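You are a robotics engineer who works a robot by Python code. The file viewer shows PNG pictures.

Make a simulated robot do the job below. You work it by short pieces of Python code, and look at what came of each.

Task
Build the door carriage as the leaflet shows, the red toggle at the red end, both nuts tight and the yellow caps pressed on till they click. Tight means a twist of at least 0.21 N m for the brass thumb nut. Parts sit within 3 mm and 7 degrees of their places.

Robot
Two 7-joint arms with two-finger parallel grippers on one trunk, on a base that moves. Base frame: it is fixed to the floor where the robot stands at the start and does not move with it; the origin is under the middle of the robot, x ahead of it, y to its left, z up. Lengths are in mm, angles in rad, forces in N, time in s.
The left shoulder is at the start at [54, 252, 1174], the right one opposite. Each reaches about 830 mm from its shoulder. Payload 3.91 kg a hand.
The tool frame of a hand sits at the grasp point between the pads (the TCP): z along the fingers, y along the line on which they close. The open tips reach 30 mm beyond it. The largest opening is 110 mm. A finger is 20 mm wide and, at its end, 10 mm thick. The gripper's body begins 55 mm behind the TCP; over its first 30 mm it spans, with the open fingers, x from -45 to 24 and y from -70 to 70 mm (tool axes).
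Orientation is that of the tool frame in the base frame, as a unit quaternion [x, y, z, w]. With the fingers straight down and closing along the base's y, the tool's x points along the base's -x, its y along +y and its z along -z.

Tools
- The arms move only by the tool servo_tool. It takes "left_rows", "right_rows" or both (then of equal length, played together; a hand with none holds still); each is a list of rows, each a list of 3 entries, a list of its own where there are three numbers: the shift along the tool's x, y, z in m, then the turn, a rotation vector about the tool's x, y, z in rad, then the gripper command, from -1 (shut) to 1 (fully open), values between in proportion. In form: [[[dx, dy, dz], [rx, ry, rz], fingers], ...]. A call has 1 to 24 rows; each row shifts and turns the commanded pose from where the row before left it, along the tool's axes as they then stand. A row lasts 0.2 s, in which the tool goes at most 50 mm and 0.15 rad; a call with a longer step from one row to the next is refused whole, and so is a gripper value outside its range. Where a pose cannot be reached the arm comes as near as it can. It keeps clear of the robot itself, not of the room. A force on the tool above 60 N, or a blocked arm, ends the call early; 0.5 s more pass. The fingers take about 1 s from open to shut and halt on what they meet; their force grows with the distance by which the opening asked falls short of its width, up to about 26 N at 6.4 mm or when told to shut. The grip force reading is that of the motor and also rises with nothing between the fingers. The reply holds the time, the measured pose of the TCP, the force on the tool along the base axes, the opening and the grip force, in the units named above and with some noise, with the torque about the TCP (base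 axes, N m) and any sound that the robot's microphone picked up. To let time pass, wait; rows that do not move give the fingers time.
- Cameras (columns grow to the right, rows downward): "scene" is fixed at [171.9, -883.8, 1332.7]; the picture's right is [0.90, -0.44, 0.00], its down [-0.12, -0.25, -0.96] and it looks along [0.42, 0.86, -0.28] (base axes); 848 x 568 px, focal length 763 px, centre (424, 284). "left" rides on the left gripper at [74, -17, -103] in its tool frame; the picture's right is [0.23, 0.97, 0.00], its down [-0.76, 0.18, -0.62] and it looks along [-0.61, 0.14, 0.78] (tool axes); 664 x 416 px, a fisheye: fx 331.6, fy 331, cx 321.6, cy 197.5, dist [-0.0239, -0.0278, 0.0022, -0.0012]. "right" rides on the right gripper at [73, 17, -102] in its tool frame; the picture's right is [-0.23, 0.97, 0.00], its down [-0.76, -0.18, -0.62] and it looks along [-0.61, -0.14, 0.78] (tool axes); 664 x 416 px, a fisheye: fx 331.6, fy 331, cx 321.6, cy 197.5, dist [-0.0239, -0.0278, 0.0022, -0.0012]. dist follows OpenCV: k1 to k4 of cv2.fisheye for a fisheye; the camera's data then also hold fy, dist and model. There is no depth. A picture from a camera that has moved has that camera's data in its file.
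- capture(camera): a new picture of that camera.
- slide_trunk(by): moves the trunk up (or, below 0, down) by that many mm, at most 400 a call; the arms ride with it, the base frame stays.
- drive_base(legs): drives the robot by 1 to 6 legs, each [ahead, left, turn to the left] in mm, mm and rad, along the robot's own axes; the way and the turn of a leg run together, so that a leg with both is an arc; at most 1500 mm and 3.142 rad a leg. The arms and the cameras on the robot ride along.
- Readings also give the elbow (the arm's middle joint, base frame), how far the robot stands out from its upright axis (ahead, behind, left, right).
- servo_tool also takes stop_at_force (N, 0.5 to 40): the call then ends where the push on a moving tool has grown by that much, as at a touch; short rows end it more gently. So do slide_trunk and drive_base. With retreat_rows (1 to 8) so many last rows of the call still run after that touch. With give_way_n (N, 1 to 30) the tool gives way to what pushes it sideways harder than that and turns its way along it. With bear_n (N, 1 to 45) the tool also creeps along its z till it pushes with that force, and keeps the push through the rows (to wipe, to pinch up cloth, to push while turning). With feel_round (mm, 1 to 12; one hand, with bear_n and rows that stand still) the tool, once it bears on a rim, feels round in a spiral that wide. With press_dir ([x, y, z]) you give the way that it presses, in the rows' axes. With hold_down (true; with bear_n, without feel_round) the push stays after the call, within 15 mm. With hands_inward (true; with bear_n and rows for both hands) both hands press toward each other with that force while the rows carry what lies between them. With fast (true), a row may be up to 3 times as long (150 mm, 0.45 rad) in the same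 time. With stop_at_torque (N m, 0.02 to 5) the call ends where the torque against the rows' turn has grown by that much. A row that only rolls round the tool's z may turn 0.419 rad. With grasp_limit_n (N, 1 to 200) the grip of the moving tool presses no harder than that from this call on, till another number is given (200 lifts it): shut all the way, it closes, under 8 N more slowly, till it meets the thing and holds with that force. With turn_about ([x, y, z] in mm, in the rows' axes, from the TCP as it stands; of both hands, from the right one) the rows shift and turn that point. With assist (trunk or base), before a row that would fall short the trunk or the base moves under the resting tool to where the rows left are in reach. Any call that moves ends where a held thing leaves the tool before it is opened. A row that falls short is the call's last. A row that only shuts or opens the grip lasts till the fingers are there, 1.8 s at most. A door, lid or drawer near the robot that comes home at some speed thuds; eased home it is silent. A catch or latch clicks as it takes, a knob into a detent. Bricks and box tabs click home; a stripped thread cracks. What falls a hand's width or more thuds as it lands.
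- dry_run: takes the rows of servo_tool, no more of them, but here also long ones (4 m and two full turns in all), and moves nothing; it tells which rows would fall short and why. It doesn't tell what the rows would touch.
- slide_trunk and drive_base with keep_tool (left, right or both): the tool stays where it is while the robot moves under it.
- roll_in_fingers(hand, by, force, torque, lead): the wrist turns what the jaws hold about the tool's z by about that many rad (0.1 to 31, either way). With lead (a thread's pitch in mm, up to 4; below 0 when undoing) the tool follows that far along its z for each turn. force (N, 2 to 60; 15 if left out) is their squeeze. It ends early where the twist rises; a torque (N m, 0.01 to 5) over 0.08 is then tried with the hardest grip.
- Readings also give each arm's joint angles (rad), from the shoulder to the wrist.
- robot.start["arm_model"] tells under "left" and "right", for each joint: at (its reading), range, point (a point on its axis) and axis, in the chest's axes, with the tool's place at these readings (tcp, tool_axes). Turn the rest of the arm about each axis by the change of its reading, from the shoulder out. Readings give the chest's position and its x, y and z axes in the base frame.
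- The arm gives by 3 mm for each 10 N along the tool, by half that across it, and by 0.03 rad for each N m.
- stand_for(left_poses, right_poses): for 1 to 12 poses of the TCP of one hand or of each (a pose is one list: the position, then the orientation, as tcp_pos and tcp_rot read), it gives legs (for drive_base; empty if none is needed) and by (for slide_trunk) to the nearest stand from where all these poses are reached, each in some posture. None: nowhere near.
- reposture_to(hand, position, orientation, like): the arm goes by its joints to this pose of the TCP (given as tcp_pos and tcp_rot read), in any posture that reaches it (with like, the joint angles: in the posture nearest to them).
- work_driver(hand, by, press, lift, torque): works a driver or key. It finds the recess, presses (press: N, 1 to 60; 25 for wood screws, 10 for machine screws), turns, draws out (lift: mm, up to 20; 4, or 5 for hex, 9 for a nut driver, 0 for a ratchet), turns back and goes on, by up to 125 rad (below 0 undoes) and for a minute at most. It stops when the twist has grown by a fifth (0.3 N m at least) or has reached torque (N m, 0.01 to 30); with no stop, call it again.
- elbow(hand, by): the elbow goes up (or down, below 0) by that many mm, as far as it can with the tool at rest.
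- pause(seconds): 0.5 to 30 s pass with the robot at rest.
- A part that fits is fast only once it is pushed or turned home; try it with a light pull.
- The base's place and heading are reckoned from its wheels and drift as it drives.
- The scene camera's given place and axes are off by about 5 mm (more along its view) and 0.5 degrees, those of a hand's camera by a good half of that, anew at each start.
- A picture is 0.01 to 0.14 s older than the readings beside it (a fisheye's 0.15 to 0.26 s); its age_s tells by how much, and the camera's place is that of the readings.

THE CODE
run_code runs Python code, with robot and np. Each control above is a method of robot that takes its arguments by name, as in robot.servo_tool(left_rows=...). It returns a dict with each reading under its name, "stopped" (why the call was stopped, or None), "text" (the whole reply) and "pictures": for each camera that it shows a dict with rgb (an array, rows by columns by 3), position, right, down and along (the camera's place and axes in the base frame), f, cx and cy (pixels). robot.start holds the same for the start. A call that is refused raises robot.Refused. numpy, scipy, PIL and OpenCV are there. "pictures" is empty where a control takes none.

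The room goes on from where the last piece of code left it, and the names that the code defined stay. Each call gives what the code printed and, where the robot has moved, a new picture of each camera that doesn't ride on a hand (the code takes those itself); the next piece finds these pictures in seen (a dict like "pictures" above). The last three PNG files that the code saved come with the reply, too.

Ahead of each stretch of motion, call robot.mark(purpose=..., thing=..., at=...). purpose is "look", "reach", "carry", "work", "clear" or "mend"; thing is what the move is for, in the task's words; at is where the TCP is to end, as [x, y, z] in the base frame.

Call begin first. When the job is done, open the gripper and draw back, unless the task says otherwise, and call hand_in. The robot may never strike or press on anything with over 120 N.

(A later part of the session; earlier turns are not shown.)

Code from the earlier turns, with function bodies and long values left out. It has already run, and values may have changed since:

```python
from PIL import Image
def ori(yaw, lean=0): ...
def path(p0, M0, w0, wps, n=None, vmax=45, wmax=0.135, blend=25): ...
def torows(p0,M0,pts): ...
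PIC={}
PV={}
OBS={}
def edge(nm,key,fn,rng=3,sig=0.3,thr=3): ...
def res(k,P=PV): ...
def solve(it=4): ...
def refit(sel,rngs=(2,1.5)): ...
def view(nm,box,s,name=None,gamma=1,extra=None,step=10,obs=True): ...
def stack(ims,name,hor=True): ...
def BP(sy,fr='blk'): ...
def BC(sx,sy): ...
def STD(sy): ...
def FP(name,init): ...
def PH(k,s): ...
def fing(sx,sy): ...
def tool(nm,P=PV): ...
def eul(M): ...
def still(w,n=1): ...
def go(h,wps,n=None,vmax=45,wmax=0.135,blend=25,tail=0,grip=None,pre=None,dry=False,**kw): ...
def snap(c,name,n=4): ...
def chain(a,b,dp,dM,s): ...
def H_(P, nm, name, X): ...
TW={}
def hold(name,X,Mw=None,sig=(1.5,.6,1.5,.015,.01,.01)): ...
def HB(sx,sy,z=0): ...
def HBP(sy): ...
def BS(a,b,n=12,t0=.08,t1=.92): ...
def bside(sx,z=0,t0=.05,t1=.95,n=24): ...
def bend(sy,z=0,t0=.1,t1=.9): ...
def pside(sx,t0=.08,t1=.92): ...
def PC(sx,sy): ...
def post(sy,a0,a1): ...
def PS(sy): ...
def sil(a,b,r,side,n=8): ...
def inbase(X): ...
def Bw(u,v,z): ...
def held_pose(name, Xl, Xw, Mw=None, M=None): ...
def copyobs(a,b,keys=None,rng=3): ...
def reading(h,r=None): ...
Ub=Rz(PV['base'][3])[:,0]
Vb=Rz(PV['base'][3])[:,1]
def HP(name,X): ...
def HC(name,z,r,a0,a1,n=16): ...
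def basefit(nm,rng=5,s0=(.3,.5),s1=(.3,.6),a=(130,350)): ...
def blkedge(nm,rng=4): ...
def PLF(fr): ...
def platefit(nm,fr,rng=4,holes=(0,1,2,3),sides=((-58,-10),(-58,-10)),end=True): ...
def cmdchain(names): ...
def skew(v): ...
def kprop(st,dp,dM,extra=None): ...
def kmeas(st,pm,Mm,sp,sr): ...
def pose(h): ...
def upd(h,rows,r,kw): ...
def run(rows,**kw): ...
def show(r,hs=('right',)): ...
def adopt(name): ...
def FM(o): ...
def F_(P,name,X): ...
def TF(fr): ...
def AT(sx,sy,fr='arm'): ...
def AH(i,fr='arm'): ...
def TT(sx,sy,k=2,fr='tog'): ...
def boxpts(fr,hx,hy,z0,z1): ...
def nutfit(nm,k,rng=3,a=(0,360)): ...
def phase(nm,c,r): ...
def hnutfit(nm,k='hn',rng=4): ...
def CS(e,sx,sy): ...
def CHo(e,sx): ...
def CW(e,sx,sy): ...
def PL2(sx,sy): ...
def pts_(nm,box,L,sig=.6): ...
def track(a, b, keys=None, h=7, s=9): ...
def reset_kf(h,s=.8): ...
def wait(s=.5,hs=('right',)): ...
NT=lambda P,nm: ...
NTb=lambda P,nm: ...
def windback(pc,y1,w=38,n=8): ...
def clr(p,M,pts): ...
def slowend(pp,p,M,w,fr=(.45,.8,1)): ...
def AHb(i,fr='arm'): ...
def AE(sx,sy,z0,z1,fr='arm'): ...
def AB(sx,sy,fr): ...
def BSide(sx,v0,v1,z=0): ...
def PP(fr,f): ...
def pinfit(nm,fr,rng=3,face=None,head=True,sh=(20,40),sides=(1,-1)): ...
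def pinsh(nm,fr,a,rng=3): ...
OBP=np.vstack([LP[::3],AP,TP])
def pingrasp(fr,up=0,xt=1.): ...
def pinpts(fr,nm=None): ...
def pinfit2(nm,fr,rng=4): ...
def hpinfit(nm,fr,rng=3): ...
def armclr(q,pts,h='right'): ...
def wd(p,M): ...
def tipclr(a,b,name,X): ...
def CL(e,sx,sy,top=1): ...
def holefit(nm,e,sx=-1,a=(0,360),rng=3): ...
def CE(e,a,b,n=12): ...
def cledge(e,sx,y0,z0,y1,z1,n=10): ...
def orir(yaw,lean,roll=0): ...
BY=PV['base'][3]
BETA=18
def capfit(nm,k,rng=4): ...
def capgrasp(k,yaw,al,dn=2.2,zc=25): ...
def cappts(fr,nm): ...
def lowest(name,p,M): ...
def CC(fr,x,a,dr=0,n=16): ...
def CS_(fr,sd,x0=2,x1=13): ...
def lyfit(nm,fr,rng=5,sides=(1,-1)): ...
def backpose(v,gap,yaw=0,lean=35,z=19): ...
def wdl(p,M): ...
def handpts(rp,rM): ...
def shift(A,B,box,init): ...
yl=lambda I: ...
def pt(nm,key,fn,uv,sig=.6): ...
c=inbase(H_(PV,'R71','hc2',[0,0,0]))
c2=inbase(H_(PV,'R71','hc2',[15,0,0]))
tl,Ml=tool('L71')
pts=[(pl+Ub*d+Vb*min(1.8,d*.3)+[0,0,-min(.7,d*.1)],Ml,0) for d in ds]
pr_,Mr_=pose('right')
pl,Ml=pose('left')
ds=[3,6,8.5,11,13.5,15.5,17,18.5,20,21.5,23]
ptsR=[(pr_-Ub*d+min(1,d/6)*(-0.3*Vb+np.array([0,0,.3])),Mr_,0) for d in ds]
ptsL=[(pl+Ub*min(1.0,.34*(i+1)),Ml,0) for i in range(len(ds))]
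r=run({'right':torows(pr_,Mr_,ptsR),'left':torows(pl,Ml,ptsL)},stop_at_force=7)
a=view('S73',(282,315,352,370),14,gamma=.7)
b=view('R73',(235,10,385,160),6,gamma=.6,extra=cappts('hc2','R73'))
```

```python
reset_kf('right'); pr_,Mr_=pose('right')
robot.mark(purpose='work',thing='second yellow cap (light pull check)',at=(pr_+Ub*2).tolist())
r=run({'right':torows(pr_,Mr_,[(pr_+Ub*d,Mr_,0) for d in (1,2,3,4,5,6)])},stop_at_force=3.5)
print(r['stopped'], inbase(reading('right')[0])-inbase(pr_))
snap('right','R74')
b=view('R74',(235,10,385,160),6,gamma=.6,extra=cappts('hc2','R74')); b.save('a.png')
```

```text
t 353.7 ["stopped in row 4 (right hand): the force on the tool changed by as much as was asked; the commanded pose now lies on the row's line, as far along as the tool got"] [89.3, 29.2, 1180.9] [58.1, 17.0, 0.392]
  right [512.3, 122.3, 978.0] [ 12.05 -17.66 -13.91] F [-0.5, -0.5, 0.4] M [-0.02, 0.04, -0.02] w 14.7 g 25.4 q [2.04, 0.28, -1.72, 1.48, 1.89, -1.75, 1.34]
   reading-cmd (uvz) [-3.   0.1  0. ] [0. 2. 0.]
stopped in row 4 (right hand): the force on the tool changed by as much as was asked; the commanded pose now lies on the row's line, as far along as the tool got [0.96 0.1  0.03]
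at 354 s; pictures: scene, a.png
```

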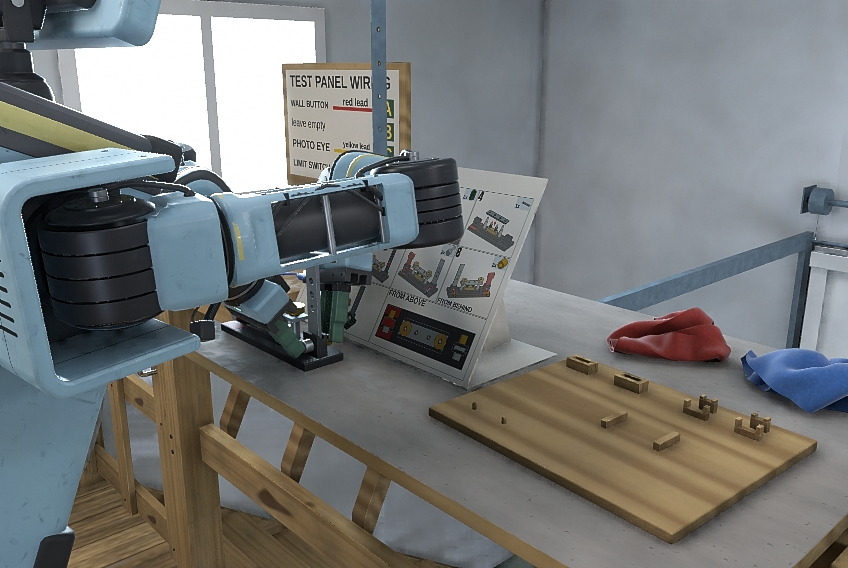

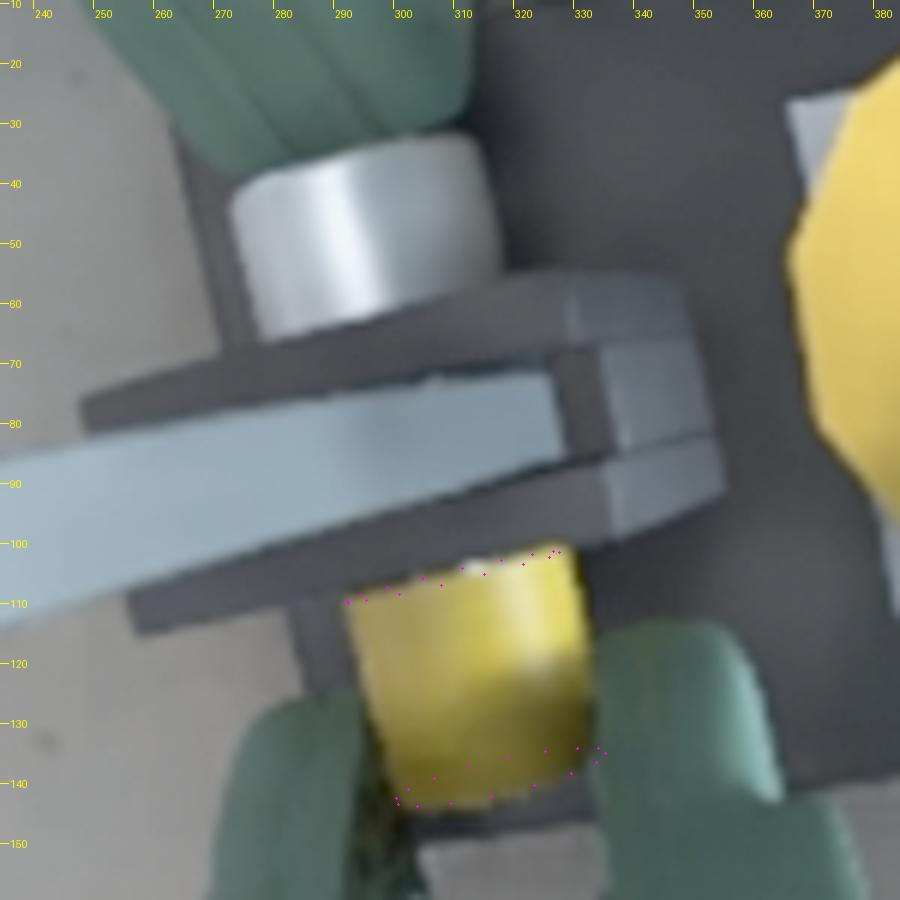

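```python
reset_kf('right'); reset_kf('left'); pr_,Mr_=pose('right'); pl,Ml=pose('left')
print(inbase(pr_),inbase(pl))
wR=[(pr_+Ub*14+Mr_[:,2]*0+[0,0,42]+Vb*6,Mr_,26),(Bw(55,-100,130),orir(BY,-BETA,8),40),(Bw(35,-220,225),ori(BY,-12),70)]
wL=[(pl-Ub*18+[0,0,10],Ml,0),(Bw(-75,-70,85),ori(BY,26),25),(Bw(-95,-10,150),ori(BY,14),70)]
n=9
ppR=path(pr_,Mr_,26,wR,n=n); ppL=path(pl,Ml,0,wL,n=n)
for (a,b,w),(c,d,w2) in zip(ppR,ppL):
    print(inbase(a).round(0),min(clr(a,b,OBP).values()),'|',inbase(c).round(0),min(clr(c,d,OBP).values()),wdl(c,d),'hands',round(float(np.linalg.norm(handpts(a,b)[:,None]-handpts(c,d)[None],axis=2).min())))
rowsR=still(26)+torows(pr_,Mr_,ppR)+still(70); rowsL=still(0)+torows(pl,Ml,ppL)+still(70)
print(max(np.linalg.norm(x[0]) for x in rowsR))
print(robot.dry_run(right_rows=rowsR,left_rows=rowsL)['text'])
```

```text
[ 35.35 -92.89  43.23] [-47.19 -99.34  38.7 ]
[ 39. -92.  53.] 19.0 | [-53. -99.  42.] 45.2 381 hands 51
[ 47. -90.  82.] 38.6 | [-64. -93.  54.] 53.5 371 hands 70
[ 53. -95. 113.] 49.0 | [-70. -84.  68.] 56.3 364 hands 75
[  53. -112.  139.] 62.9 | [-75. -71.  83.] 56.2 359 hands 70
[  49. -137.  159.] 74.9 | [-79. -57.  99.] 60.0 354 hands 62
[  45. -163.  180.] 90.7 | [-84. -43. 114.] 70.2 350 hands 58
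[  40. -188.  200.] 110.3 | [-89. -28. 130.] 84.4 347 hands 80
[  36. -212.  219.] 132.7 | [-93. -15. 145.] 98.2 345 hands 110
[  35. -220.  225.] 137.4 | [-95. -10. 150.] 101.5 345 hands 122
0.03280166844949689
every row is in reach
at 354 s; pictures: scene
```

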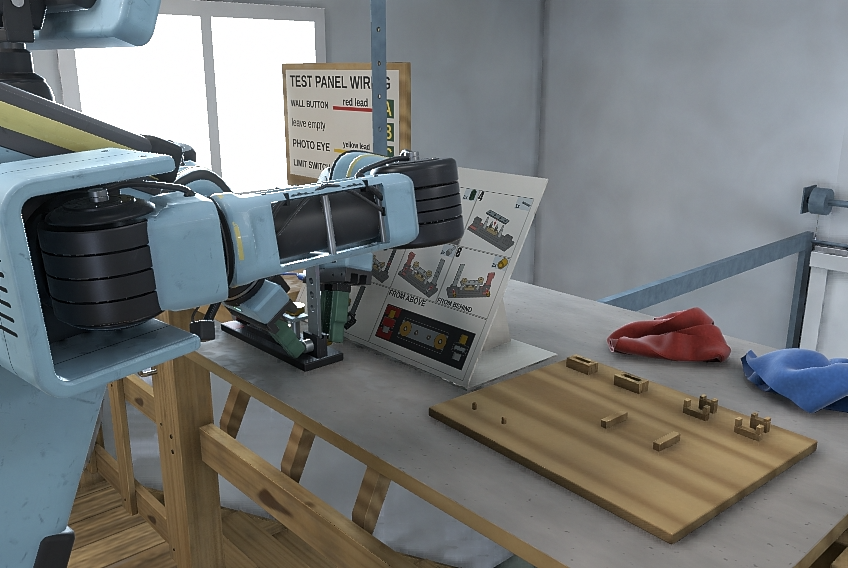

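```python
robot.mark(purpose='clear',thing='second yellow cap',at=wR[-1][0].tolist())
r=run({'right':rowsR,'left':rowsL})
snap('right','R75'); snap('left','L75'); snap('scene','S75')
view('S75',(200,225,380,385),7,gamma=.75,step=50).save('a.png')
view('R75',(0,0,664,416),2,gamma=.75,step=50).save('b.png')
view('L75',(0,0,664,416),2,gamma=.75,step=50).save('c.png')
```

```text
t 356.7 [] [89.5, 29.3, 1180.5] [58.1, 17.0, 0.392]
  right [544.2, 1.1, 1158.4] [ 16.4  -11.67  -0.09] F [-0.4, 0.5, -0.8] M [0.03, 0.03, 0.02] w 70.9 g 0.0 q [2.34, 0.72, -1.55, 1.72, 2.08, -1.87, 1.19]
  left [363.0, 165.6, 1083.7] [16.08 13.99  0.24] F [0.2, -0.5, -0.4] M [0.0, 0.04, 0.02] w 70.0 g 0.0 q [2.14, 0.29, -1.38, 2.2, -1.54, 1.73, -1.35]
   reading-cmd (uvz) [-2.   2.  -1.2] [ 0. -6.  1.]
   reading-cmd (uvz) [0.4 1.1 0.1] [ 4.  1. -4.]
at 357 s; pictures: scene, a.png, b.png, c.png
```

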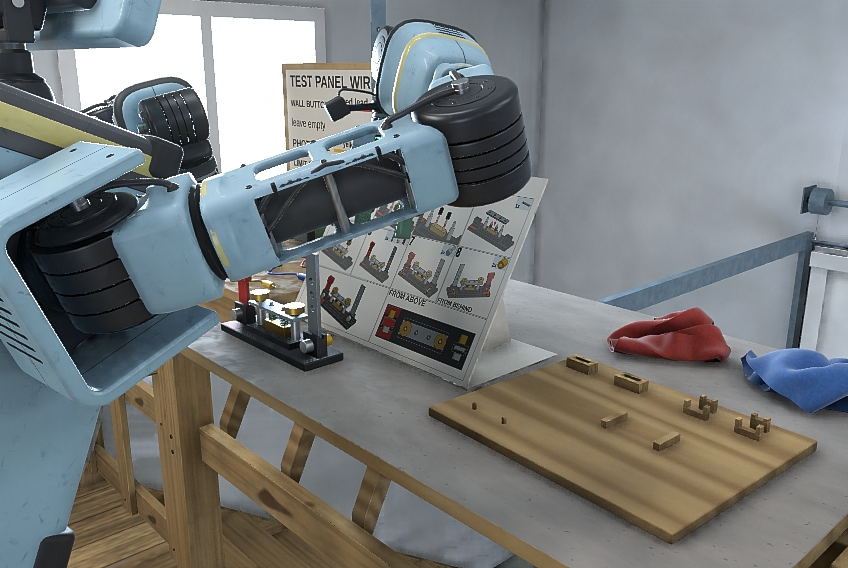

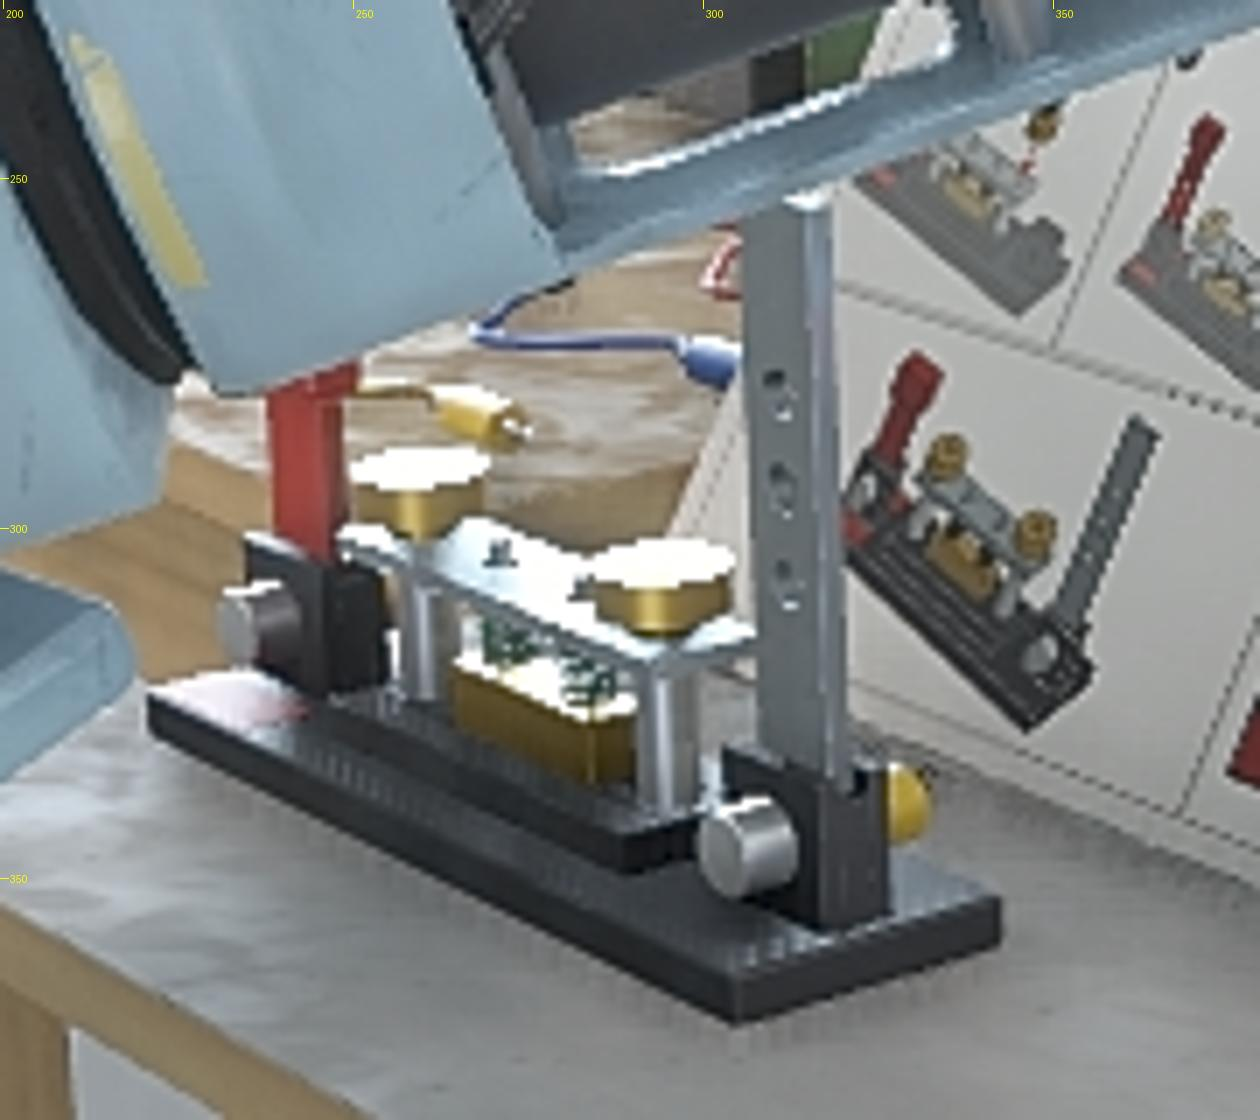

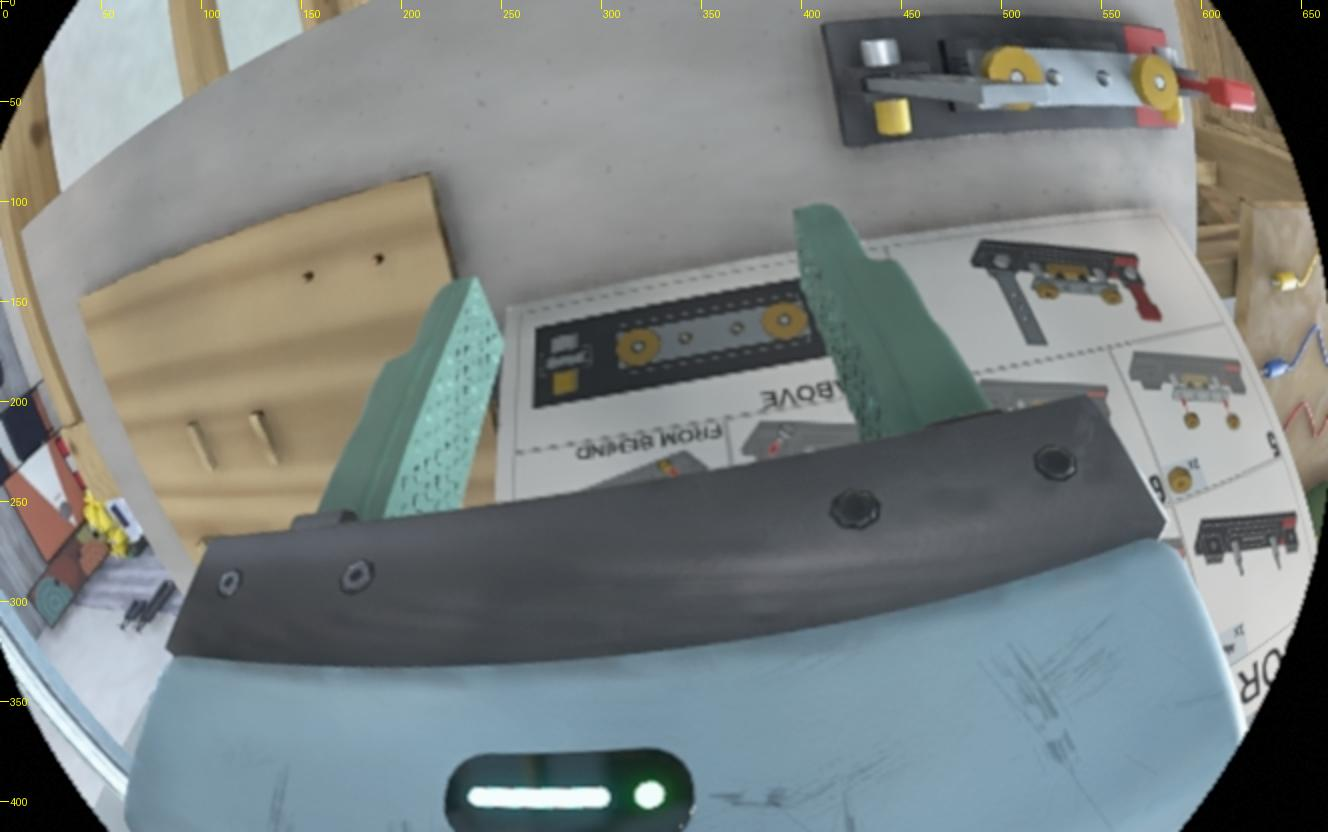

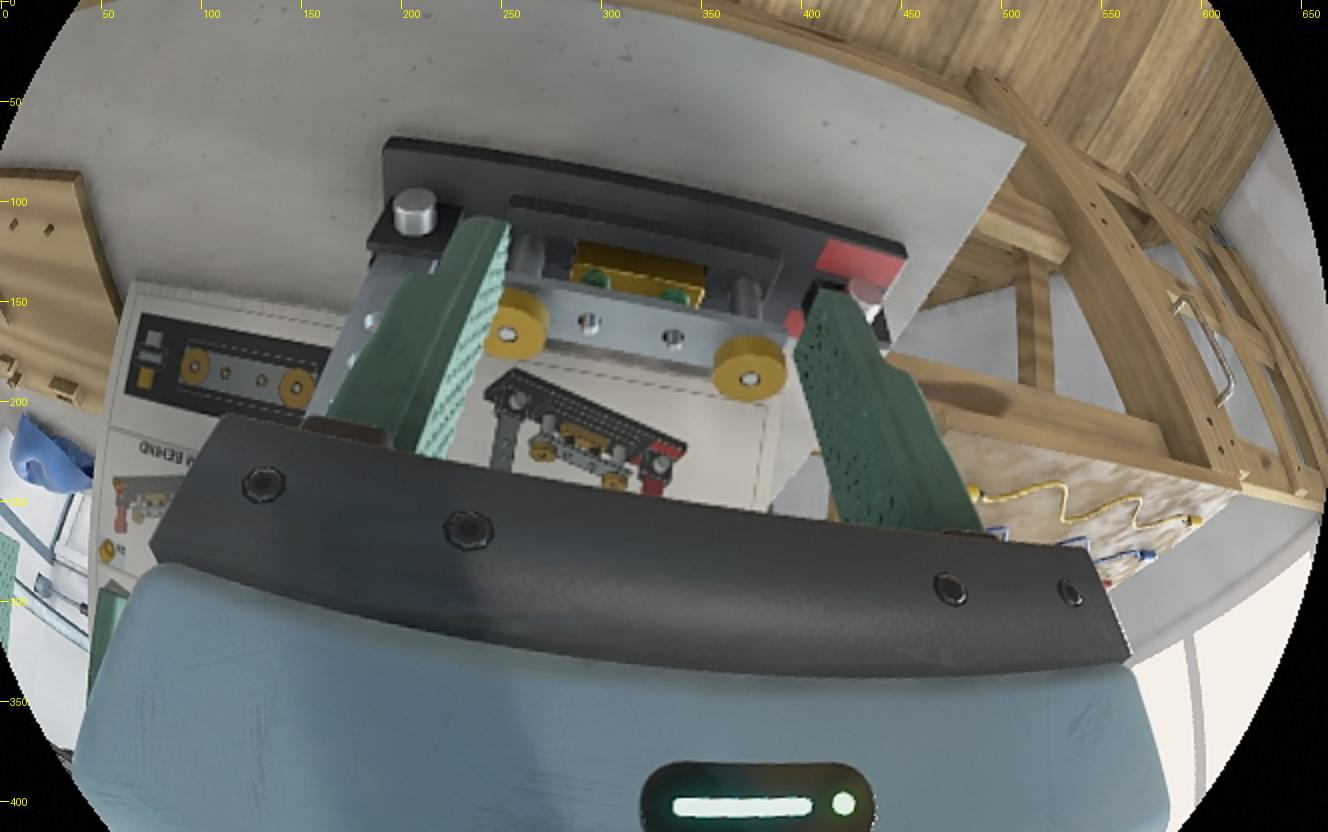

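```python
zs=np.linspace(17,150,25); zt=np.linspace(17,105,18)
ex=[np.array([Bw(-3,-98,z) for z in zs]),np.array([Bw(-3,98,z) for z in zt])]
ex+=[np.array([Bw(-3,s*98+k*np.tan(np.radians(7))*(z-17),z) for s,z in((-1,150),(1,105),(1,70)) for k in(-1,1)])]
ex+=list(pinpts('pinR','S75'))+list(pinpts('pinL','S75'))
capx=[np.array([Bw(u,s*98+7.9*np.cos(t),17.2+7.9*np.sin(t)) for t in np.linspace(0,6.28,16)]) for u in(10,25.2) for s in(-1,1)]
a=view('S75',(215,240,350,375),7,gamma=.75,step=50,extra=ex+capx)
b=view('R75',(400,0,640,90),8,gamma=.7,step=50,extra=ex+capx)
b2=view('R75',(400,0,640,90),8,gamma=.7,step=50)
c=view('L71',(510,180,610,330),6,gamma=.7,step=50,extra=ex+capx)
stack([a,c],'a.png'); b.save('b.png'); b2.save('c.png')
print([k for k in PIC if k[0]=='S'][:5])
```

```text
['S0', 'S31', 'S43', 'S44', 'S45']
at 357 s; pictures: a.png, b.png, c.png
```

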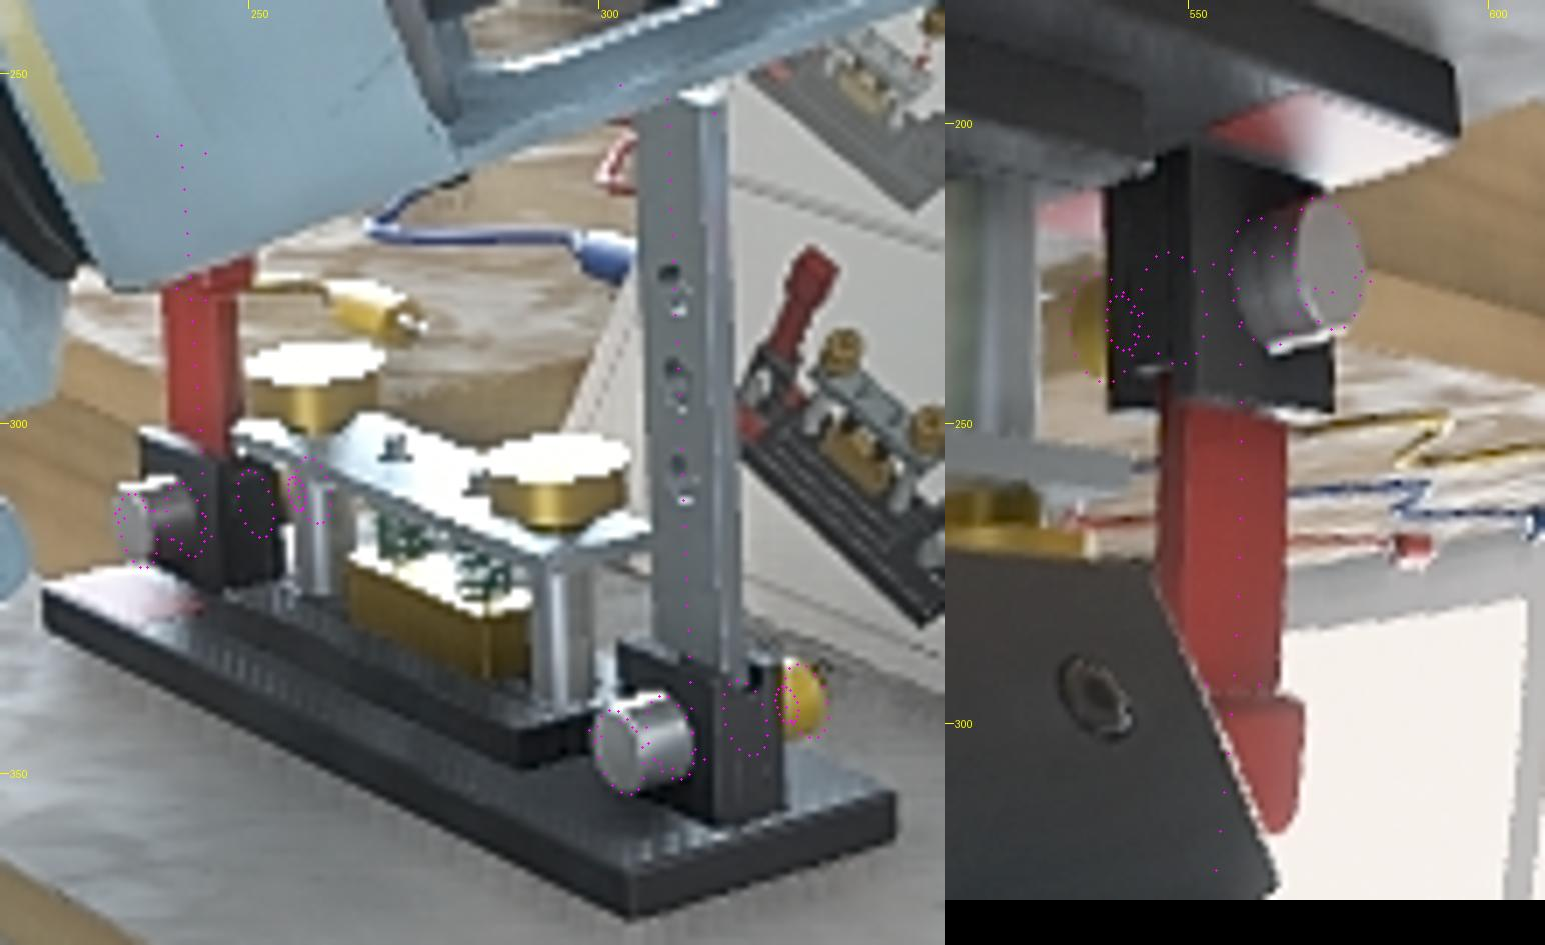

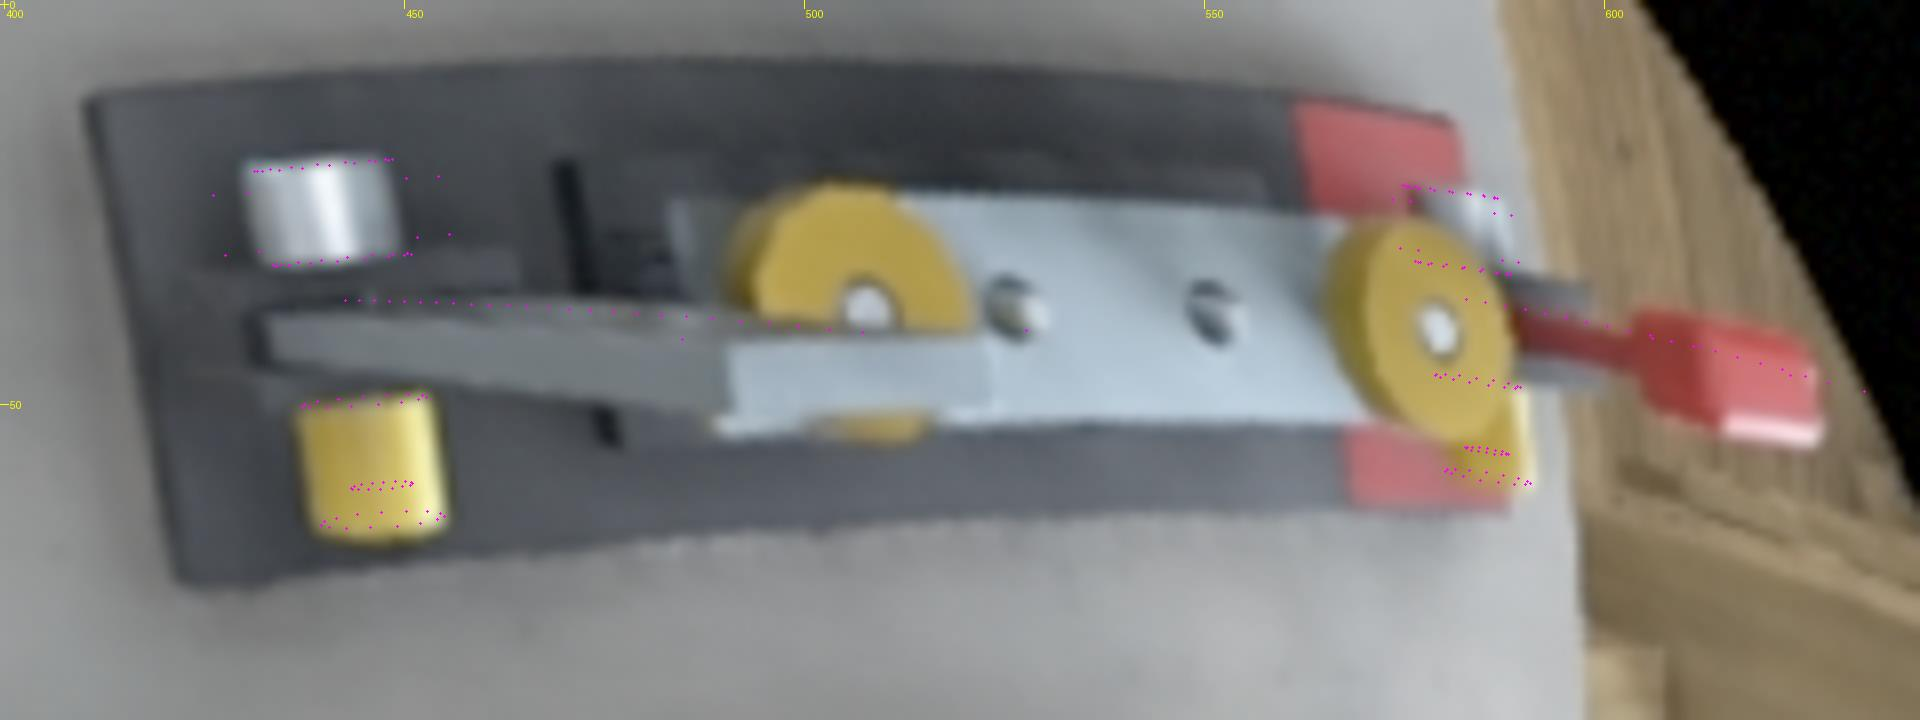

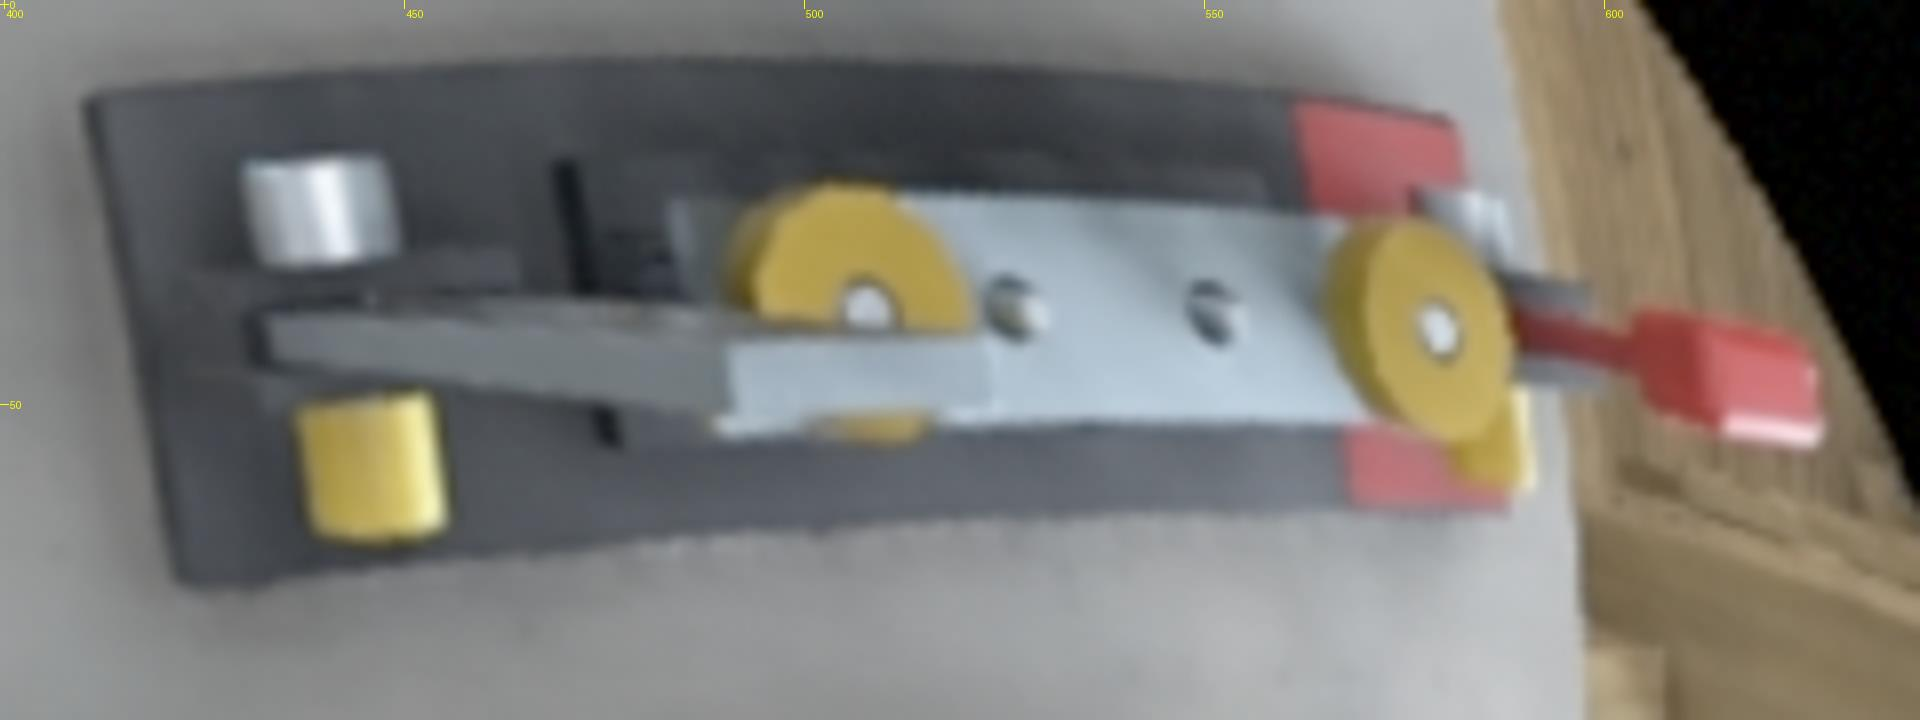

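```python
A=PIC['S0']['rgb'].astype(np.uint8);B=PIC['S75']['rgb'].astype(np.uint8)
Image.fromarray(np.hstack([A,B])).save('a.png')
Image.fromarray(np.clip(np.abs(A.astype(int)-B.astype(int))*3,0,255).astype(np.uint8)).save('b.png')
```

```text
at 357 s; pictures: a.png, b.png
```

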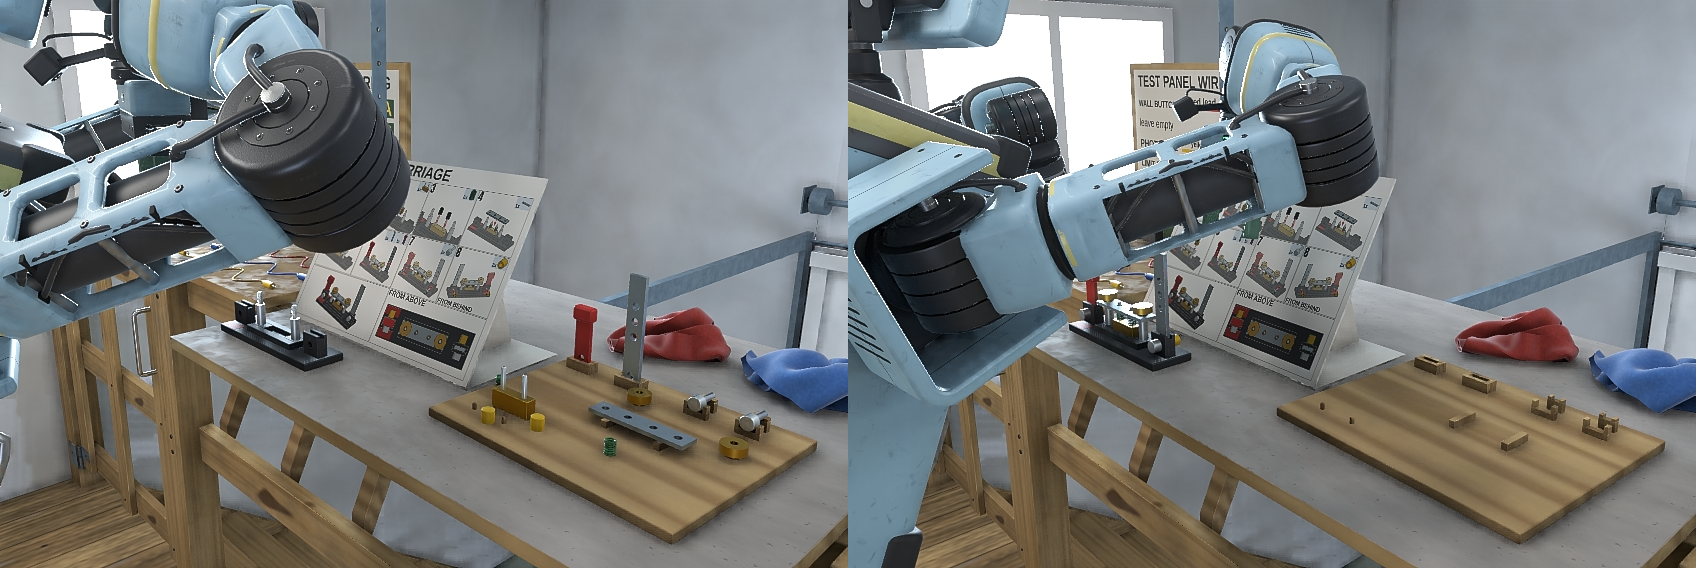

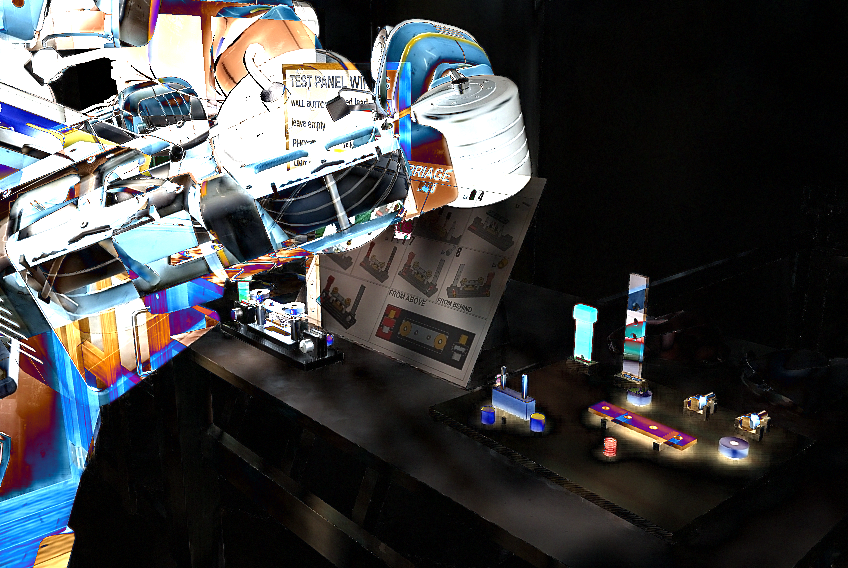

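Request:
hand_in()

```text
Handed in.
```

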